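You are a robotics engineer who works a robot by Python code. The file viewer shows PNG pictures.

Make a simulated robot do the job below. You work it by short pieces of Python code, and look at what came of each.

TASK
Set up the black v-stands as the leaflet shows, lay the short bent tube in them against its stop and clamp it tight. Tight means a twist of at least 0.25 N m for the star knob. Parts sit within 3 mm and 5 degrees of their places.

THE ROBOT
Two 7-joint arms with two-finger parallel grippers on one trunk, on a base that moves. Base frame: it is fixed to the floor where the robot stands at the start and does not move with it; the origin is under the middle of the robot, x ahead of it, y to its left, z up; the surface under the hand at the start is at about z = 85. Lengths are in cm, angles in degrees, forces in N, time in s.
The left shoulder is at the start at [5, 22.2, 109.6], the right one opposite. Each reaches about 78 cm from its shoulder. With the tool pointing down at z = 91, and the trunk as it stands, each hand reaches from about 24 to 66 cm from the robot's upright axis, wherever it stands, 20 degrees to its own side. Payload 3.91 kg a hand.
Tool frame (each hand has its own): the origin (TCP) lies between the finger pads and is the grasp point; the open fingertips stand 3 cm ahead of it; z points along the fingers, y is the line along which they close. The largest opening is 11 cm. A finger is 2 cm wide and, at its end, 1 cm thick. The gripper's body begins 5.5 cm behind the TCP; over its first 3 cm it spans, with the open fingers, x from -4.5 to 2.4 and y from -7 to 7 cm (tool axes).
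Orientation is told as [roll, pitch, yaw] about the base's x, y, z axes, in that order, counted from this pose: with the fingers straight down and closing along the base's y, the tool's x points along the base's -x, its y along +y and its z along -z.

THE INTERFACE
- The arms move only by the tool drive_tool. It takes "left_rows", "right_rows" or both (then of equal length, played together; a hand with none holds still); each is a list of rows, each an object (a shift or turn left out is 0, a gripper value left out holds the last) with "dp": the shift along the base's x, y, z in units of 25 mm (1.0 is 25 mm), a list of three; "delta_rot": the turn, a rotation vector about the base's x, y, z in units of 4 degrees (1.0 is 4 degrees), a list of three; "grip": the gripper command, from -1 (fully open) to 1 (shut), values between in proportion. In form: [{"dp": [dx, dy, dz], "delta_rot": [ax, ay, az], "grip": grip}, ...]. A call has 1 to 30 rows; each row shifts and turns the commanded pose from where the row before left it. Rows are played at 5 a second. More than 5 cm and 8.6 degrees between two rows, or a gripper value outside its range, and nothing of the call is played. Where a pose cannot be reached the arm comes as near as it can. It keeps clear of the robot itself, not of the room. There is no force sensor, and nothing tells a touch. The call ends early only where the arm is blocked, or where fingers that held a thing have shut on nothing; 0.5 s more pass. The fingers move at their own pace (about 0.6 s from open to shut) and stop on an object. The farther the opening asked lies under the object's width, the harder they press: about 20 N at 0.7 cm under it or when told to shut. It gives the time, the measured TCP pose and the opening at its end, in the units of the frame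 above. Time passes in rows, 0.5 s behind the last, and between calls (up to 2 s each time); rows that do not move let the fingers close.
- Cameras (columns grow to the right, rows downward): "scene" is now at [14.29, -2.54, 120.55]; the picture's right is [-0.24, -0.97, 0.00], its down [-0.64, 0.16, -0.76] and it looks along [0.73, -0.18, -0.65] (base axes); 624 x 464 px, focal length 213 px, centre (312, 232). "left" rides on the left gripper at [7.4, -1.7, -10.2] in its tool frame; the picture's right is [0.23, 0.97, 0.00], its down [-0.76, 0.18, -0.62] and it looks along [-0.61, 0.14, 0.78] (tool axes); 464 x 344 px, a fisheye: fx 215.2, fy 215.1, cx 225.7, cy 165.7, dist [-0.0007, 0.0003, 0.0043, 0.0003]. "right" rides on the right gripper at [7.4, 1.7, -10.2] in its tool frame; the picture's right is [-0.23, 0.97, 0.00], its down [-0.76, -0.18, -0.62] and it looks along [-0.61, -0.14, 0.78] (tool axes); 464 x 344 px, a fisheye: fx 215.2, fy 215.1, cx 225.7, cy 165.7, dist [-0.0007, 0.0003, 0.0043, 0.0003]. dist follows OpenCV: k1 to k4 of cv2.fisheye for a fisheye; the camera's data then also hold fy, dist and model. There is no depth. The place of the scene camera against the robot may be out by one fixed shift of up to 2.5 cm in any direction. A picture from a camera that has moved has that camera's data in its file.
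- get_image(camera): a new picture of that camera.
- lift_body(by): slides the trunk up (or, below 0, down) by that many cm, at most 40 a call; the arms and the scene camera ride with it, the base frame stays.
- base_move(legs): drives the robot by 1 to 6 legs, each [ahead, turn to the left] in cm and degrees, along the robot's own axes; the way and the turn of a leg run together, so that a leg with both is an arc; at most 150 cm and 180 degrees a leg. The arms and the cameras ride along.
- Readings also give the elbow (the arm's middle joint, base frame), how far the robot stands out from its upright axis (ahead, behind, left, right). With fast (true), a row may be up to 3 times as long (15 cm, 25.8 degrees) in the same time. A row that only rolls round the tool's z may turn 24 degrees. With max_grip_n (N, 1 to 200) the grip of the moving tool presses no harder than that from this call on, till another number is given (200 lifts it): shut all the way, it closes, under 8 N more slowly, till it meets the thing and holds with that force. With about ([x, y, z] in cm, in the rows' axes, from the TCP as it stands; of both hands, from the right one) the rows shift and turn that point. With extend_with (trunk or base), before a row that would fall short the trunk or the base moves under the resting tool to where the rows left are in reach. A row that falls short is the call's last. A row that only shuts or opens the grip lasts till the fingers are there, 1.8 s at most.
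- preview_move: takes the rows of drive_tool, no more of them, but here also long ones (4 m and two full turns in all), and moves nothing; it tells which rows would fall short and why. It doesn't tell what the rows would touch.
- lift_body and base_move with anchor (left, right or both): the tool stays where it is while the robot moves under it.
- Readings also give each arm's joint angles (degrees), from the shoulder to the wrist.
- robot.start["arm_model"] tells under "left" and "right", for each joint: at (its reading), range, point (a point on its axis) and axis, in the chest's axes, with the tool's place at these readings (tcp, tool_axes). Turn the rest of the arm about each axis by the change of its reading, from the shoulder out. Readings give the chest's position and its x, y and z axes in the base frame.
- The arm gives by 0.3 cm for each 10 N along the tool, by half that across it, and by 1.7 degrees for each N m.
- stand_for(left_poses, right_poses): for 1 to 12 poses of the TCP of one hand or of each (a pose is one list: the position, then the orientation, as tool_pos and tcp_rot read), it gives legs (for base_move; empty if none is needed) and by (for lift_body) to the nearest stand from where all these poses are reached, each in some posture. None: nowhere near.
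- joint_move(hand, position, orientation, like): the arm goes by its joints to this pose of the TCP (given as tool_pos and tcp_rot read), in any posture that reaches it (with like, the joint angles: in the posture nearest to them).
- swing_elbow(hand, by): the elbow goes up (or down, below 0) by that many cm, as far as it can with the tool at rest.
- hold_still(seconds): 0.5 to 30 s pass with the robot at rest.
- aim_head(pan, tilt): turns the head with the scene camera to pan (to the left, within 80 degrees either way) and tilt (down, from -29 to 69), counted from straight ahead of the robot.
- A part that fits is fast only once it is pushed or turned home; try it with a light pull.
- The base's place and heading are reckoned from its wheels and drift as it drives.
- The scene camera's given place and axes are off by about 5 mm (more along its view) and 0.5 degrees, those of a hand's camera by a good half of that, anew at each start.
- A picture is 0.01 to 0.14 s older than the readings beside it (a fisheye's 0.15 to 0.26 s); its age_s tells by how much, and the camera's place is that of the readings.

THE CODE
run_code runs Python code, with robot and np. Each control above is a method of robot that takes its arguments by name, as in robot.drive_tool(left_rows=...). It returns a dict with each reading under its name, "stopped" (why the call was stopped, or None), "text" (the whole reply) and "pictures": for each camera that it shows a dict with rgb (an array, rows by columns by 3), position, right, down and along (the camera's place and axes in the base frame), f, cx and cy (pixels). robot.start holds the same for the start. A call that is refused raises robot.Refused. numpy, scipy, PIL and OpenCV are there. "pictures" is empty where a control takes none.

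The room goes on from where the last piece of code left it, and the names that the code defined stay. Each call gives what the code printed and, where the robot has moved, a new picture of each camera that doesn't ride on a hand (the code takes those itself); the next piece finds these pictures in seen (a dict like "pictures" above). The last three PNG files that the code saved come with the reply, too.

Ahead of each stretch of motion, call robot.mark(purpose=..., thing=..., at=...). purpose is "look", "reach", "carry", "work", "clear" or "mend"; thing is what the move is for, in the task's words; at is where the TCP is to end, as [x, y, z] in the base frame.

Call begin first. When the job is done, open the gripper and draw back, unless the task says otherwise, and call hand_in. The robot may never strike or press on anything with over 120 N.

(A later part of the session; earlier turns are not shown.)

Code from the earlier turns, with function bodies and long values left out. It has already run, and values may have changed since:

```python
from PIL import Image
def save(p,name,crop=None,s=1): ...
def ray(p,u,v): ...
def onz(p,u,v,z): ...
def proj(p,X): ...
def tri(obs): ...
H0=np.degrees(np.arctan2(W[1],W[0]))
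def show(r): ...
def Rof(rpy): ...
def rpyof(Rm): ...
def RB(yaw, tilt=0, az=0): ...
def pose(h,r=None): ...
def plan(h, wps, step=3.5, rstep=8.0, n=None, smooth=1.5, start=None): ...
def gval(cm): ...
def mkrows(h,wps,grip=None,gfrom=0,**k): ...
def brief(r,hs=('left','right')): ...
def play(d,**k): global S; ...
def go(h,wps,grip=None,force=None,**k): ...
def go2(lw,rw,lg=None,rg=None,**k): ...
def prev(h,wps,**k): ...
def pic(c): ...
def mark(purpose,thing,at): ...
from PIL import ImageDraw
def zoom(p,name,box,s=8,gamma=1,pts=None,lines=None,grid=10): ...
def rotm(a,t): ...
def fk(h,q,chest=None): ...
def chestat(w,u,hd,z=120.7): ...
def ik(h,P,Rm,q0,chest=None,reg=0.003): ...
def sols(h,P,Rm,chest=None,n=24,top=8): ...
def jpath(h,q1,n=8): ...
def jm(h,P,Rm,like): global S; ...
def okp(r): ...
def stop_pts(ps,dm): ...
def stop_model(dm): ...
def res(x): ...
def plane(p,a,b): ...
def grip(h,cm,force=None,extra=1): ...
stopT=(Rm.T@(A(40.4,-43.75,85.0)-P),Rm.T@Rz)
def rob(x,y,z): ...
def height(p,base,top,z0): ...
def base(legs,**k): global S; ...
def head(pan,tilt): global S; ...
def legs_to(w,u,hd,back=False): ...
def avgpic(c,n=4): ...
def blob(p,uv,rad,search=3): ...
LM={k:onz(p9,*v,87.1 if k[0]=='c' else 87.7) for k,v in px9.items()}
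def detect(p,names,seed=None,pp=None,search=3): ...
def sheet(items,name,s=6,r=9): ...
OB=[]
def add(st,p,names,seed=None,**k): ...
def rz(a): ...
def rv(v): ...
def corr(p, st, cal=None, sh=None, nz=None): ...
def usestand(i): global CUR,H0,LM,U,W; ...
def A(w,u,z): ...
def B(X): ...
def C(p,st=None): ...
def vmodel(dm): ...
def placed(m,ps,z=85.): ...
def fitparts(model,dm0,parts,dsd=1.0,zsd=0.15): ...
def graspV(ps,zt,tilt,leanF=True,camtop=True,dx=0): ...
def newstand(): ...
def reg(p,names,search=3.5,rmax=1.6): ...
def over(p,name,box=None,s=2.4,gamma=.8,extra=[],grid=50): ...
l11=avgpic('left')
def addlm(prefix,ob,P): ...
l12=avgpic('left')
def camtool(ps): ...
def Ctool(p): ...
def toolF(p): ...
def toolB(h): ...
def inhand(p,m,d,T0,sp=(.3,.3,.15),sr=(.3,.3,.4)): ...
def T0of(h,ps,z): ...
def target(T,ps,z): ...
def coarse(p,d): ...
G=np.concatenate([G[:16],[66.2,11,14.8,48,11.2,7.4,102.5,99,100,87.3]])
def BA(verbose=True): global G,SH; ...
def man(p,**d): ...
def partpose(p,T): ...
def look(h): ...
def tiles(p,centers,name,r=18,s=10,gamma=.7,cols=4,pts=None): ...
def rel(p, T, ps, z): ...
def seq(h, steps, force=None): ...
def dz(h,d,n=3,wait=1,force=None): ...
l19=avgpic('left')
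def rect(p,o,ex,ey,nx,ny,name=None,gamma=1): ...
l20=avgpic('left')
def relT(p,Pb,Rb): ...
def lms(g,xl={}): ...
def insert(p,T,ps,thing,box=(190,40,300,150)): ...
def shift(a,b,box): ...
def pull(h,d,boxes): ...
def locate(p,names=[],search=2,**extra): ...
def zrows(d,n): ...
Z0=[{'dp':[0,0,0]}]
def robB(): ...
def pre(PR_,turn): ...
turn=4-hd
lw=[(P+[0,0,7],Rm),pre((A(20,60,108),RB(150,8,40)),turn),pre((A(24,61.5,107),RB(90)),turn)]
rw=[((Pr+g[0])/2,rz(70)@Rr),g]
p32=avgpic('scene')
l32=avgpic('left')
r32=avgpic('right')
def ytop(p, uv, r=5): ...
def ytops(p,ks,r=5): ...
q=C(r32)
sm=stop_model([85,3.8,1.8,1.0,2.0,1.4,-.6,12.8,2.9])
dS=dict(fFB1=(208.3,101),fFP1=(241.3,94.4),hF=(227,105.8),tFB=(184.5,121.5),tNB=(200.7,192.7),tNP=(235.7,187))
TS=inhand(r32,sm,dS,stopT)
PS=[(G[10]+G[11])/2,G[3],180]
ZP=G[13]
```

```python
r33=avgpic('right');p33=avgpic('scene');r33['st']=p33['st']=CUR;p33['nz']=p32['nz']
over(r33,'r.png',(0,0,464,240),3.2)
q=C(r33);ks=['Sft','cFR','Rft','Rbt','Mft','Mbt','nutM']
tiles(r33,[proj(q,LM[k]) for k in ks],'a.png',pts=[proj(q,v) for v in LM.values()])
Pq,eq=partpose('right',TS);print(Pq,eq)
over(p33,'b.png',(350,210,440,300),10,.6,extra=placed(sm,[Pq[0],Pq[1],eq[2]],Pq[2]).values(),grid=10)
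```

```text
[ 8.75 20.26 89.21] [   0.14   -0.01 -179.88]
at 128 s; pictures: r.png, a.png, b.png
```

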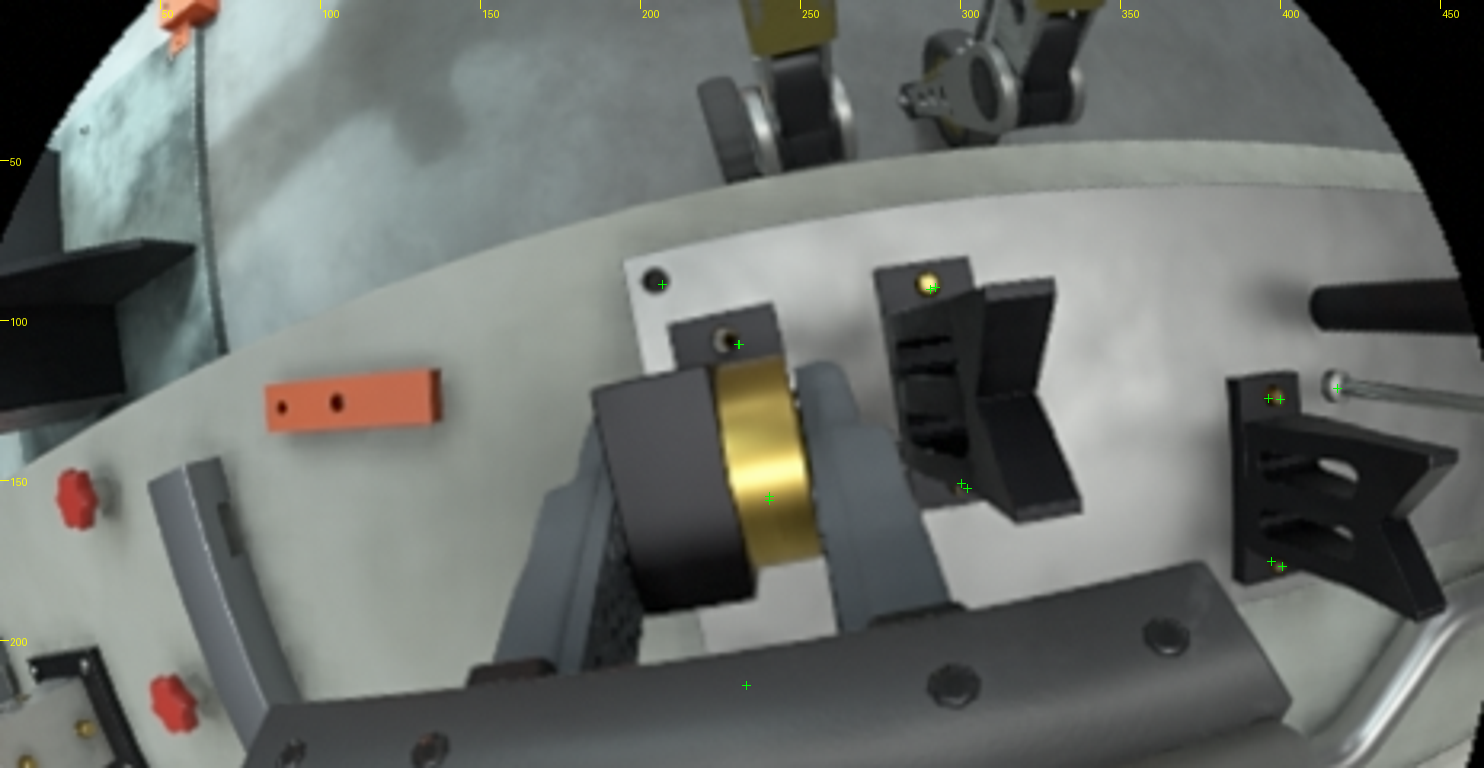

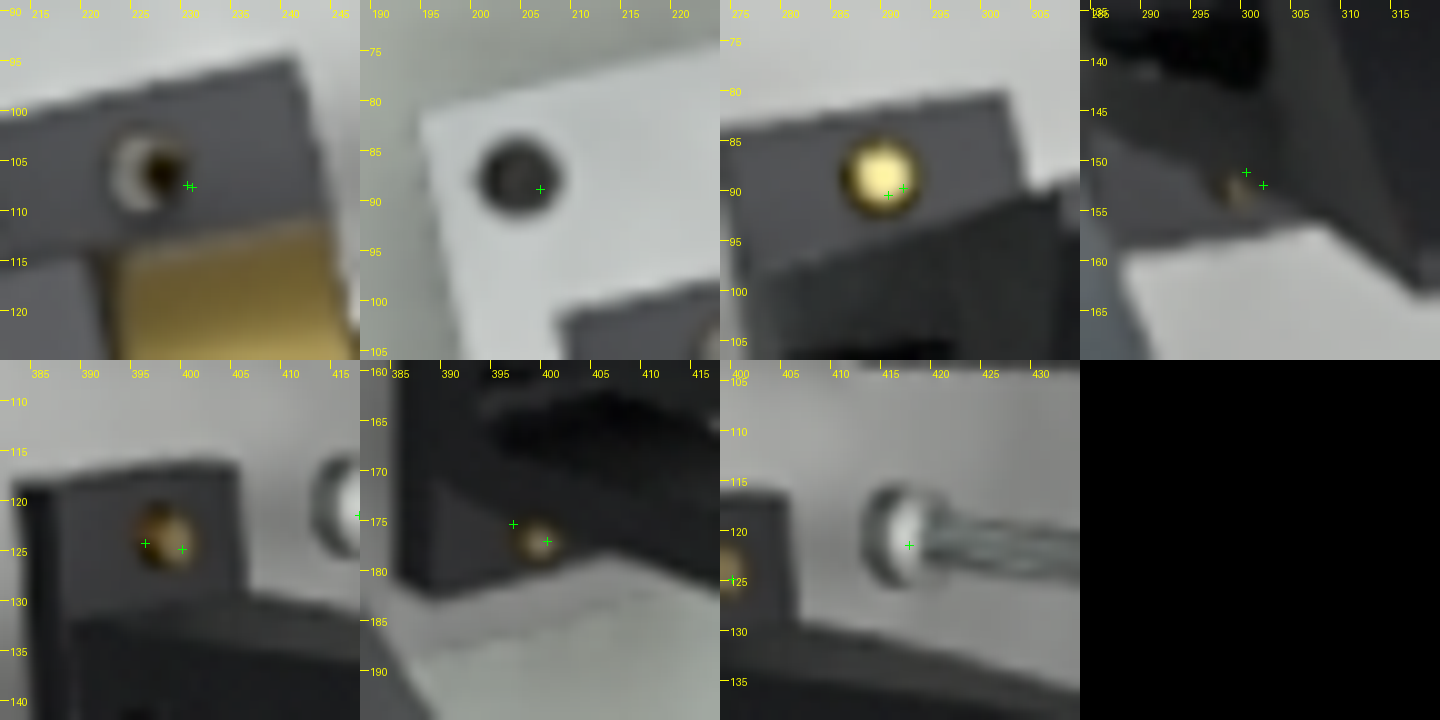

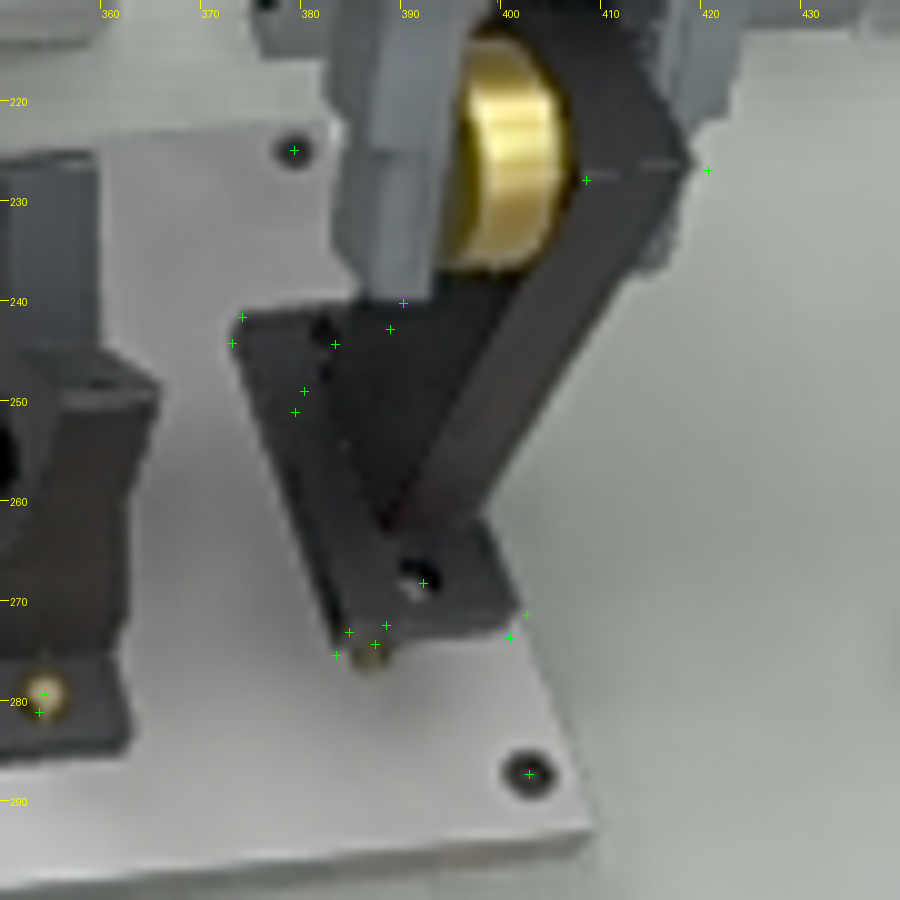

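```python
man(r33,Sft=(228.8,106.2),cFR=(204.8,87.7),Rft=(290.2,88.5),Mft=(399.5,124),Mbt=(400,177.2),nutM=(417.4,120.6));BA(False)
q=C(r33);print({k:(v-proj(q,LM[k])).round(1).tolist() for k,v in OB[-1][2].items()})
TS=inhand(r32,sm,dS,stopT)
PS=[(G[10]+G[11])/2,G[3],180];ZP=G[13];print(partpose(r33,TS),PS,ZP)
```

```text
stand [ 41.81 -17.38 -23.42] rms [0.39, 0.3, 0.38, 0.42, 0.21, 0.88, 0.56, 0.61] nz [ 0.11  0.04  0.05 -0.05  0.06 -0.02]
{'Sft': [0.2, -0.1], 'cFR': [-0.1, -0.1], 'Rft': [-0.3, -0.0], 'Mft': [0.0, -0.0], 'Mbt': [-0.0, 0.5], 'nutM': [0.1, -0.1]}
inhand corr [-0.06 -0.   -0.41  0.08 -0.13 -0.45] res [ 0.   0.2  0.5 -0.2 -0.4  0.1 -0.6 -0.1  0.  -0.   0.4  0.1]
(array([ 8.81, 20.41, 89.21]), array([   0.12,    0.03, -179.82])) [np.float64(8.803244907802272), np.float64(20.457445042806988), 180] 86.94305877582704
at 128 s; pictures: none, as the robot has not moved
```

```python
zc=insert(r33,TS,PS,'stop',box=(190,70,310,180));print(zc)
r34=avgpic('right');locate(r34,['cFR'],2.5,**ytops(r34,['Sft','Rft','Mft']));print(partpose(r34,TS))
p34=avgpic('scene');p34['st']=CUR;p34['nz']=p32['nz'];over(p34,'b.png',(330,210,440,300),9,.6,extra=placed(sm,PS,ZP).values(),grid=10)
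```

```text
t 129.6 stopped: None
  right B [ 9.36 20.55 99.11] rot [0.1, 24.9, -22.9] yawB 0.5 open 3.19 q [82.9, 52.2, -88.2, 108.2, -73.7, 99.9, -118.8] elbB [  1.37  -3.18 117.48]
short by -0.05
t 130.6 stopped: None
  right B [ 9.36 20.67 98.23] rot [0.1, 24.9, -22.9] yawB 0.5 open 3.19 q [82.0, 51.9, -88.7, 107.9, -74.6, 99.2, -119.0] elbB [  1.46  -3.3  117.69]
(array([ 8.95, 20.35, 86.48]), array([   0.08,    0.07, -179.97]))
98.15751809625289
{'Sft': [0.0, 0.3], 'Rft': [0.1, 0.3], 'Mft': [-0.0, 0.2]}
nz [-0.   -0.02 -0.    0.02 -0.    0.02] {'cFR': [-0.0, 0.0], 'Sft': [-0.0, -0.1], 'Rft': [0.1, 0.0], 'Mft': [-0.0, -0.0]}
(array([ 8.75, 20.41, 86.57]), array([   0.14,    0.12, -179.91]))
at 131 s; pictures: scene, a.png, b.png
```

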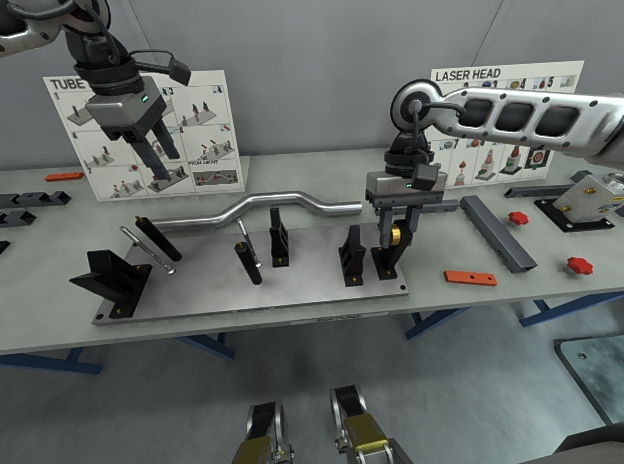

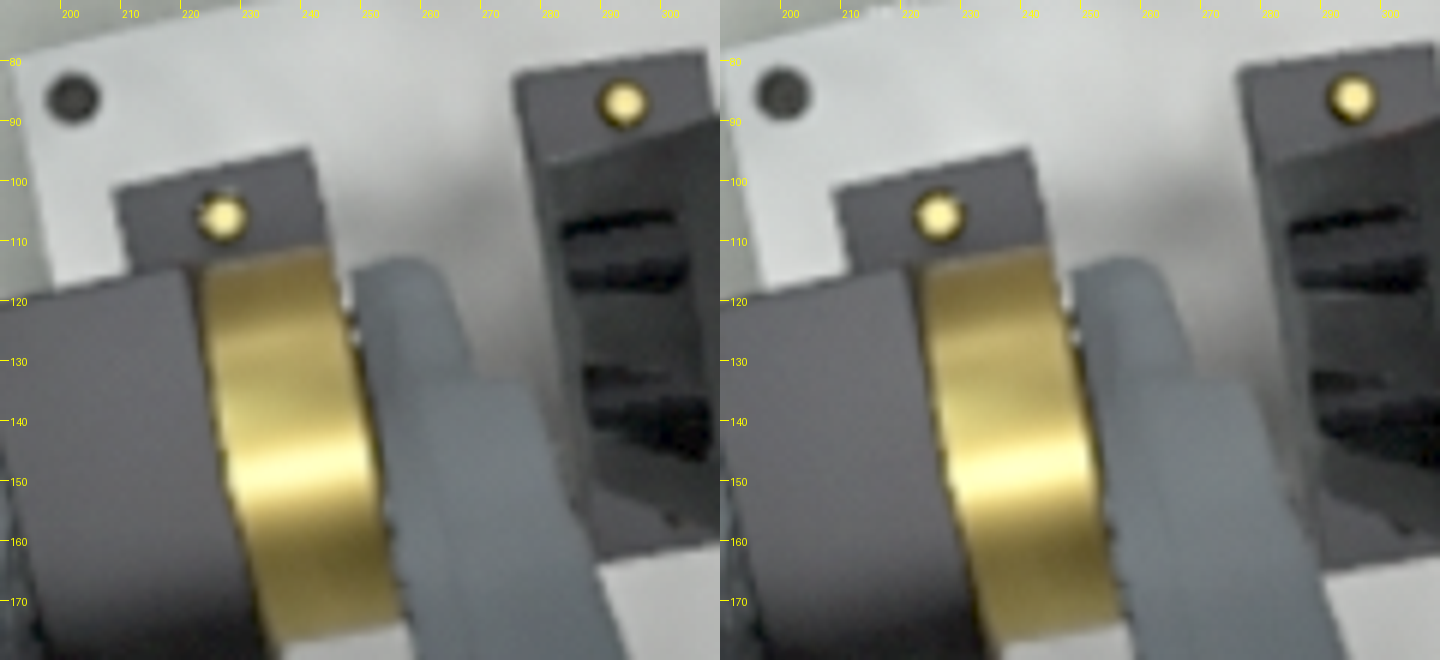

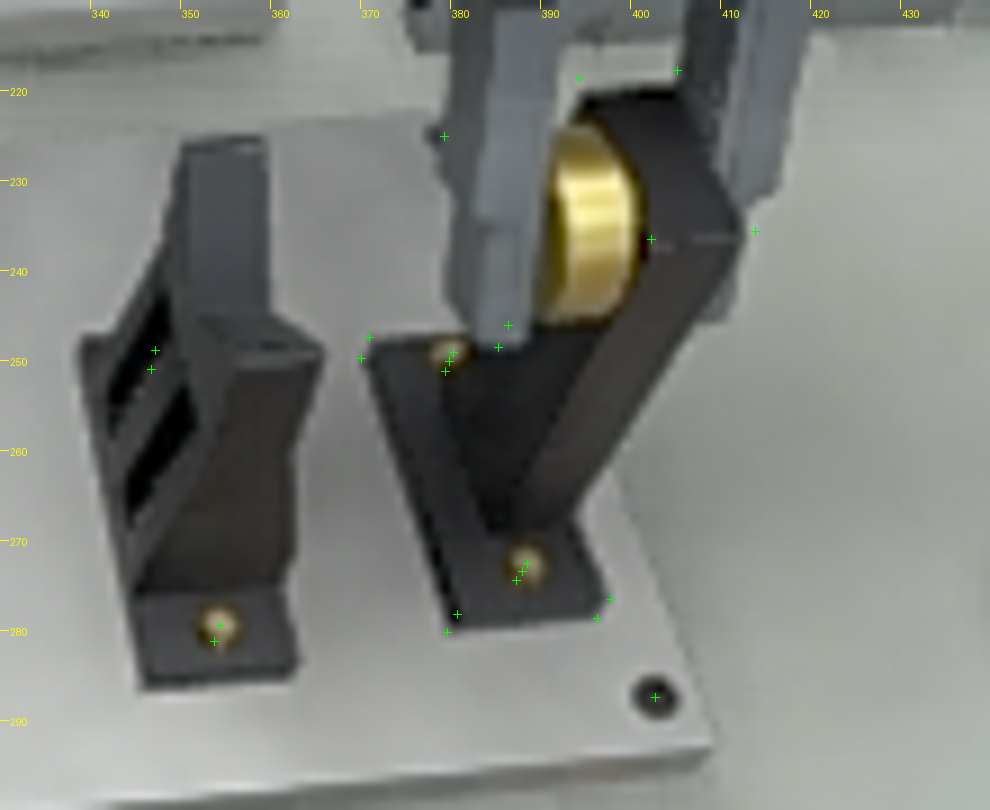

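```python
dz('right',-0.55,3,1)
r35=avgpic('right');print([shift(r34,r35,b) for b in[(185,72,212,96),(280,72,310,100),(385,110,435,140),(215,97,240,113)]])
q=C(l32);
ims=[]
for p in(l32,r32,p32):
    im=rect(p,[38,84,86.6],[0,-68,0],[-16,0,0],1360,320);im=Image.fromarray(im);d_=ImageDraw.Draw(im)
    for u in range(20,84,5): d_.line([((84-u)*20,0),((84-u)*20,10)],fill='yellow');d_.text(((84-u)*20+2,10),str(u),fill='yellow')
    for w in range(24,38,2): d_.line([(0,(38-w)*20),(10,(38-w)*20)],fill='yellow');d_.text((12,(38-w)*20-4),str(w),fill='yellow')
    ims.append(np.array(im))
Image.fromarray(np.vstack(ims)).save('a.png')
print('right end',tri([(C(l11),313.2,132.3),(C(l12),345.2,181)]),onz(C(l12),345.2,181,86.55),'left end',onz(C(l19),300,104.3,86.55),onz(C(l20),298,104.8,86.55))
print(onz(C(l12),331.3,180,86.55),onz(C(l12),359.3,182.5,86.55))
```

```text
t 131.5 stopped: None
  right B [ 9.4  20.67 98.21] rot [0.1, 25.2, -22.9] yawB 0.5 open 3.19 q [81.8, 51.7, -88.6, 107.3, -74.6, 99.4, -119.4] elbB [  1.64  -3.19 117.41]
[array([ 0.03, -0.02], dtype=float32), array([-0.01, -0.04], dtype=float32), array([0.36, 0.09], dtype=float32), array([-0.04, -0.03], dtype=float32)]
right end (array([26.71, 21.16, 86.88]), [array([ 0., -0.]), array([-0.1,  0. ])]) [26.49 21.41 86.55] left end [25.56 77.23 86.55] [25.57 77.25 86.55]
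[28.34 20.84 86.55] [24.39 22.11 86.55]
at 132 s; pictures: scene, a.png
```

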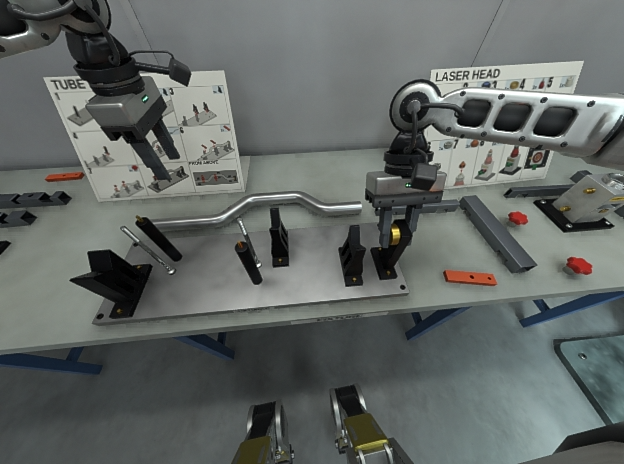

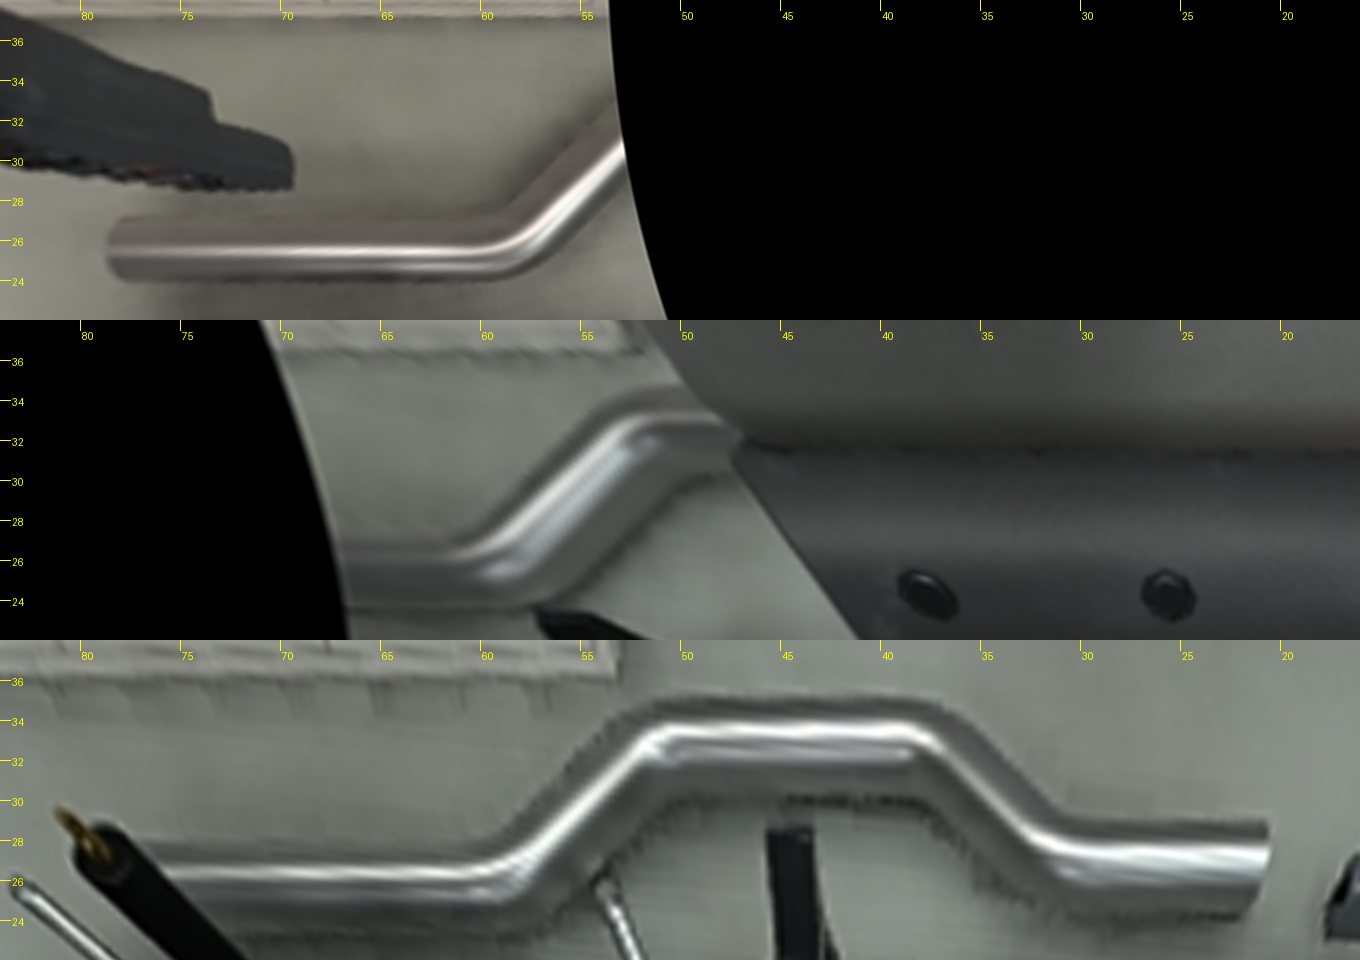

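```python
P,Rm=pose('right')
rw=[(P+[0,0,6.5],Rm),(A(21,22.5,104),RB(-55,10,150)),(A(26.6,23.8,96.5),RB(-90))]
lw=[(A(25.6,61.7,96.5),RB(90))]
if okp(prev('right',rw)) and okp(prev('left',lw)):
    mark('clear','stop',rw[0][0])
    play({'right':zrows(0.55,2)+[{'grip':gval(5.0)}]})
    mark('reach','short bent tube',A(26.6,23.8,88.5))
    go2(lw,rw,lg=5.0,smooth=1,step=3)
```

```text
16 every row is in reach
5 every row is in reach
t 133.0 stopped: None
  right B [ 9.36 20.73 98.18] rot [0.1, 25.2, -22.9] yawB 0.5 open 4.99 q [81.7, 51.7, -88.6, 107.4, -74.7, 99.3, -119.3] elbB [  1.21  -3.3  117.37]
t 137.1 stopped: None
  left B [25.66 61.69 96.54] rot [-0.1, 0.2, 66.6] yawB 90.0 open 5.01 q [87.3, 32.3, -94.6, 74.5, -90.5, 83.4, -51.9] elbB [  1.68  77.83 119.02]
  right B [26.65 23.6  96.5 ] rot [0.2, -0.1, -113.4] yawB -90.0 open 4.99 q [87.2, 36.1, -94.6, 80.7, -91.5, 83.3, -41.0] elbB [  6.38   3.59 118.83]
at 137 s; pictures: scene
```

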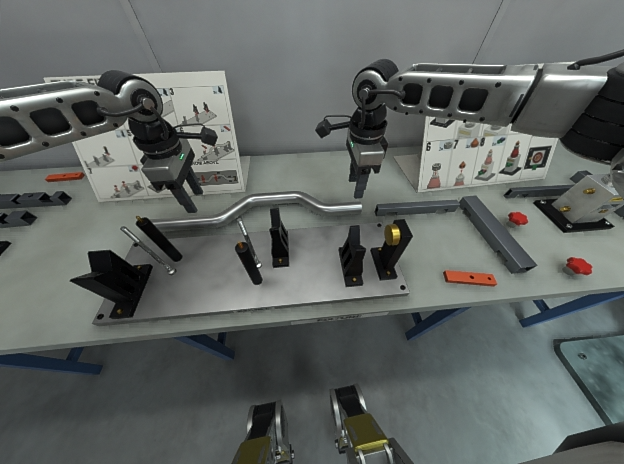

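```python
l36=avgpic('left');r36=avgpic('right');l36['st']=r36['st']=CUR
over(l36,'l.png',(0,0,464,240),3.2);over(r36,'r.png',(0,0,464,240),3.2)
def top(p,z,w0,w1,u0,u1,s=40,gamma=.8,step=1,marks=[]):
    im=Image.fromarray(rect(p,[w1,u1,z],[0,u0-u1,0],[w0-w1,0,0],int((u1-u0)*s),int((w1-w0)*s),gamma=gamma));d_=ImageDraw.Draw(im)
    for u in range(int(np.ceil(u0)),int(np.ceil(u1)),step): d_.line([((u1-u)*s,0),((u1-u)*s,10)],fill='yellow');d_.text(((u1-u)*s+2,10),str(u),fill='yellow')
    for w in range(int(np.ceil(w0)),int(np.ceil(w1)),step): d_.line([(0,(w1-w)*s),(10,(w1-w)*s)],fill='yellow');d_.text((12,(w1-w)*s-4),str(w),fill='yellow')
    for w,u in marks:
        x,y=(u1-u)*s,(w1-w)*s;d_.line([(x-5,y),(x+5,y)],fill='lime');d_.line([(x,y-5),(x,y+5)],fill='lime')
    return np.array(im)
Image.fromarray(np.hstack([top(l36,86.7,21,32,53,70,marks=[(w,u) for w in(24,27.2) for u in(61,64,67)]),top(r36,86.7,21,32,17,35,marks=[(w,u) for w in(25,28.2) for u in(21.3,24,28)])])).save('a.png')
```

```text
at 137 s; pictures: l.png, r.png, a.png
```

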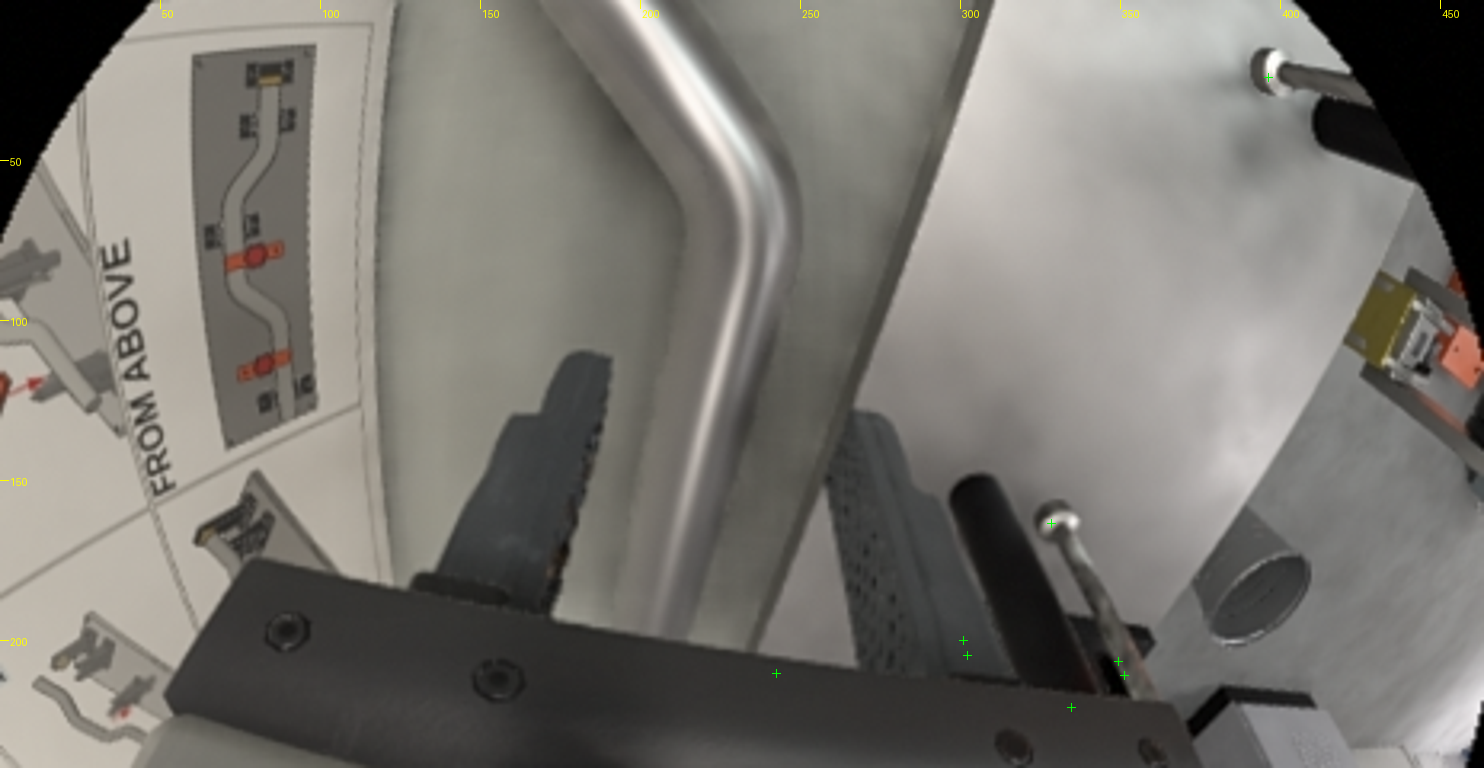

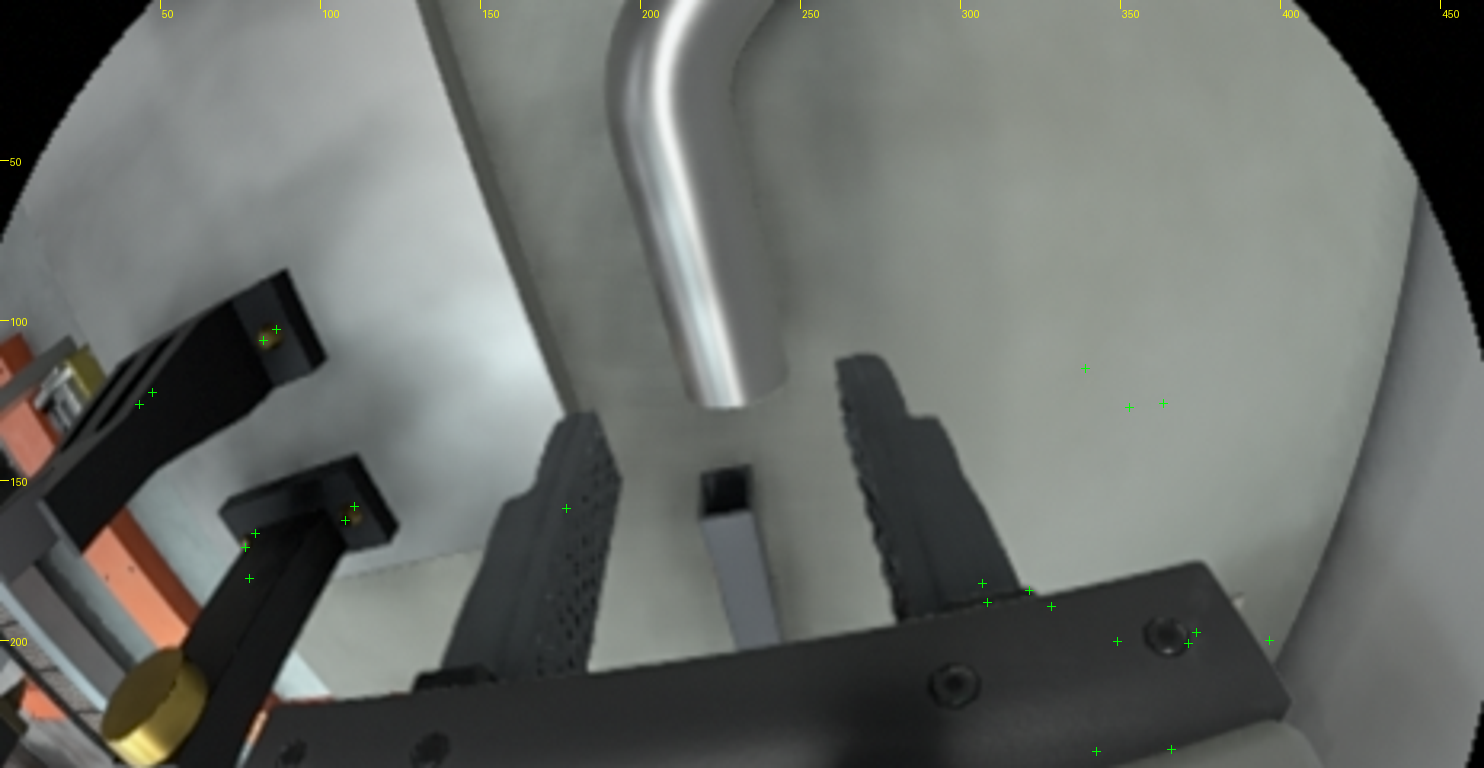

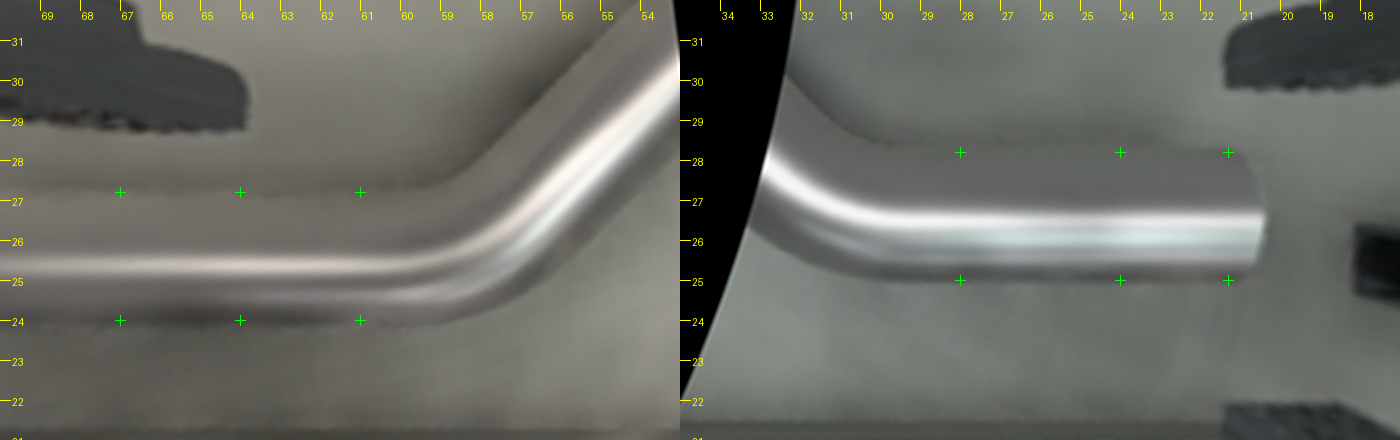

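```python
go2([(A(25.6,61.7,88.65),RB(90))],[(A(26.6,23.6,88.65),RB(-90))],step=2)
l37=pic('left');r37=pic('right');l37['st']=r37['st']=CUR
play({'left':[{'grip':1.0}]+Z0,'right':[{'grip':1.0}]+Z0})
l38=avgpic('left');r38=avgpic('right');l38['st']=r38['st']=CUR
Image.fromarray(np.vstack([np.hstack([np.array(zoom(l,None,(100,0,360,220),3,.8,grid=20)) for l in pr_]) for pr_ in((l37,r37),(l38,r38))])).save('a.png')
```

```text
t 138.7 stopped: None
  left B [25.64 61.7  88.55] rot [-0.1, -0.3, 66.6] yawB 90.0 open 5.01 q [79.4, 29.4, -97.0, 69.1, -94.7, 75.5, -53.2] elbB [  2.18  76.59 114.85]
  right B [26.68 23.62 88.59] rot [0.2, -0.1, -113.4] yawB -90.0 open 4.99 q [79.2, 33.8, -97.1, 76.3, -96.0, 75.2, -42.0] elbB [  6.24   4.28 115.02]
t 139.5 stopped: None
  left B [25.63 61.64 88.59] rot [0.0, -0.3, 66.6] yawB 90.0 open 3.38 q [79.4, 29.4, -97.1, 69.1, -94.7, 75.6, -53.2] elbB [  2.18  76.59 114.85]
  right B [26.7  23.61 88.6 ] rot [0.1, 0.0, -113.3] yawB -89.9 open 3.37 q [79.2, 33.7, -97.0, 76.0, -95.8, 75.3, -42.2] elbB [  6.48   4.19 115.02]
at 140 s; pictures: scene, a.png
```

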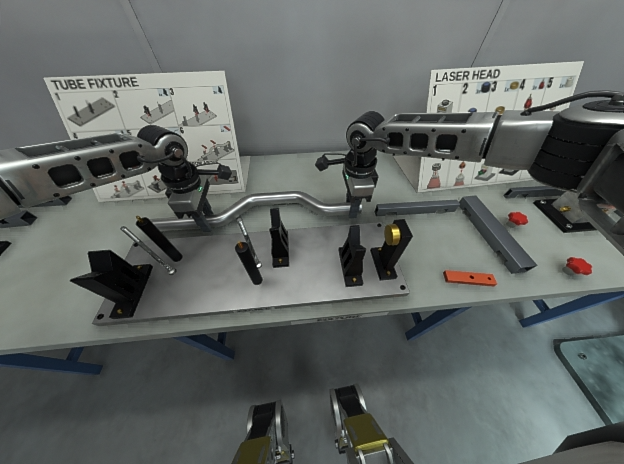

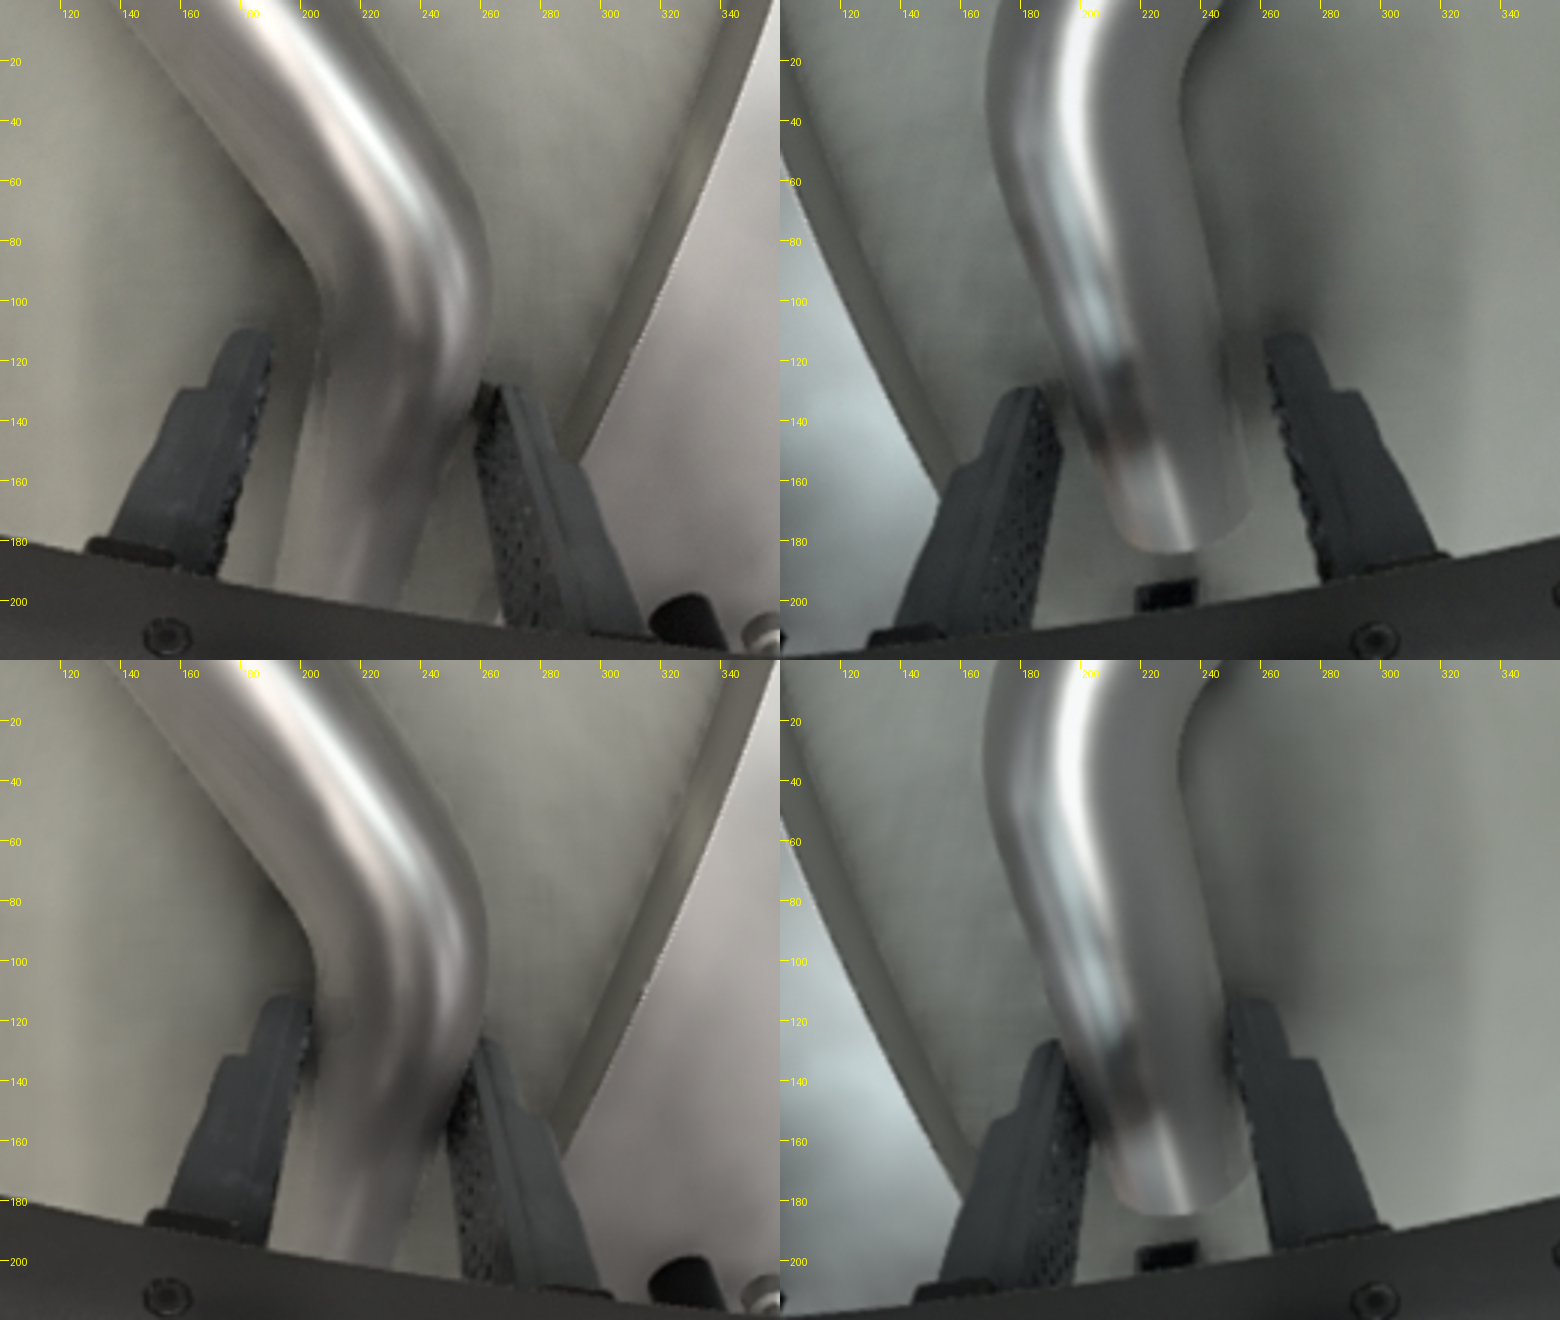

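```python
def both(ds,preview=False,force=None,**k):
    P0=np.zeros(3);rows=mkrows('right',[(rz(H0)@np.array(d,float),None) for d in ds],start=(P0,np.eye(3)),**k)
    if preview:
        r=robot.preview_move(left_rows=rows,right_rows=rows);print(len(rows),r['text']);return r
    return play({'left':rows,'right':rows})
gl,gr_=toolB('left')[0],toolB('right')[0]
ds=[(0,0,6),(-1,1,17),(-5,1.6,20),(-16,1.6,20),(-17.85,1.6,17.5)]
if okp(both(ds,True,step=2.4,smooth=1)):
    mark('carry','short bent tube',A(8.8,24.7,99.6))
    both(ds,step=2.4,smooth=1)
```

```text
17 every row is in reach
t 143.4 stopped: None
  left B [  7.81  63.23 106.24] rot [0.0, -0.2, 66.7] yawB 90.1 open 3.38 q [99.6, 58.4, -90.2, 123.1, -81.6, 94.1, -29.0] elbB [ -7.97  87.18 122.93]
  right B [  8.81  25.31 106.27] rot [0.0, -0.1, -113.3] yawB -89.9 open 3.37 q [98.0, 50.3, -87.9, 125.8, -81.0, 93.8, -9.9] elbB [  2.04  -2.96 123.12]
at 143 s; pictures: scene
```

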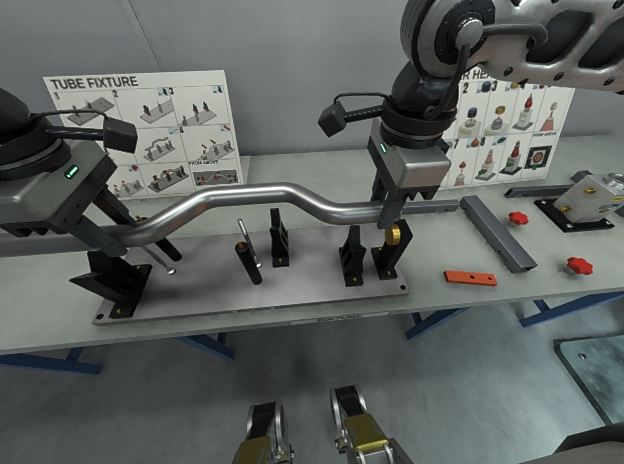

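```python
l39=avgpic('left');r39=avgpic('right');p39=avgpic('scene');l39['st']=r39['st']=p39['st']=CUR;p39['nz']=p32['nz']
over(l39,'l.png',(0,0,464,240),3.2);over(r39,'r.png',(0,0,464,240),3.2)
def tubepts(dw,u0,z): return [np.array([w+dw,u0+u,z]) for w,u in[(8.8,0),(8.8,5),(8.8,9),(11.8,13.3),(14.8,18),(14.8,23),(14.8,29),(11.3,33.8),(7.8,39),(7.8,47),(7.8,56)]]
dl=toolB('right')[0]-gr_;print(dl,toolB('left')[0]-gl)
over(p39,'b.png',(20,130,460,340),3.3,.7,extra=tubepts(17.8+dl[0],21.23+dl[1],86.75+dl[2]))
```

```text
[-17.89   1.7   17.67] [-17.82   1.6   17.65]
at 143 s; pictures: l.png, r.png, b.png
```

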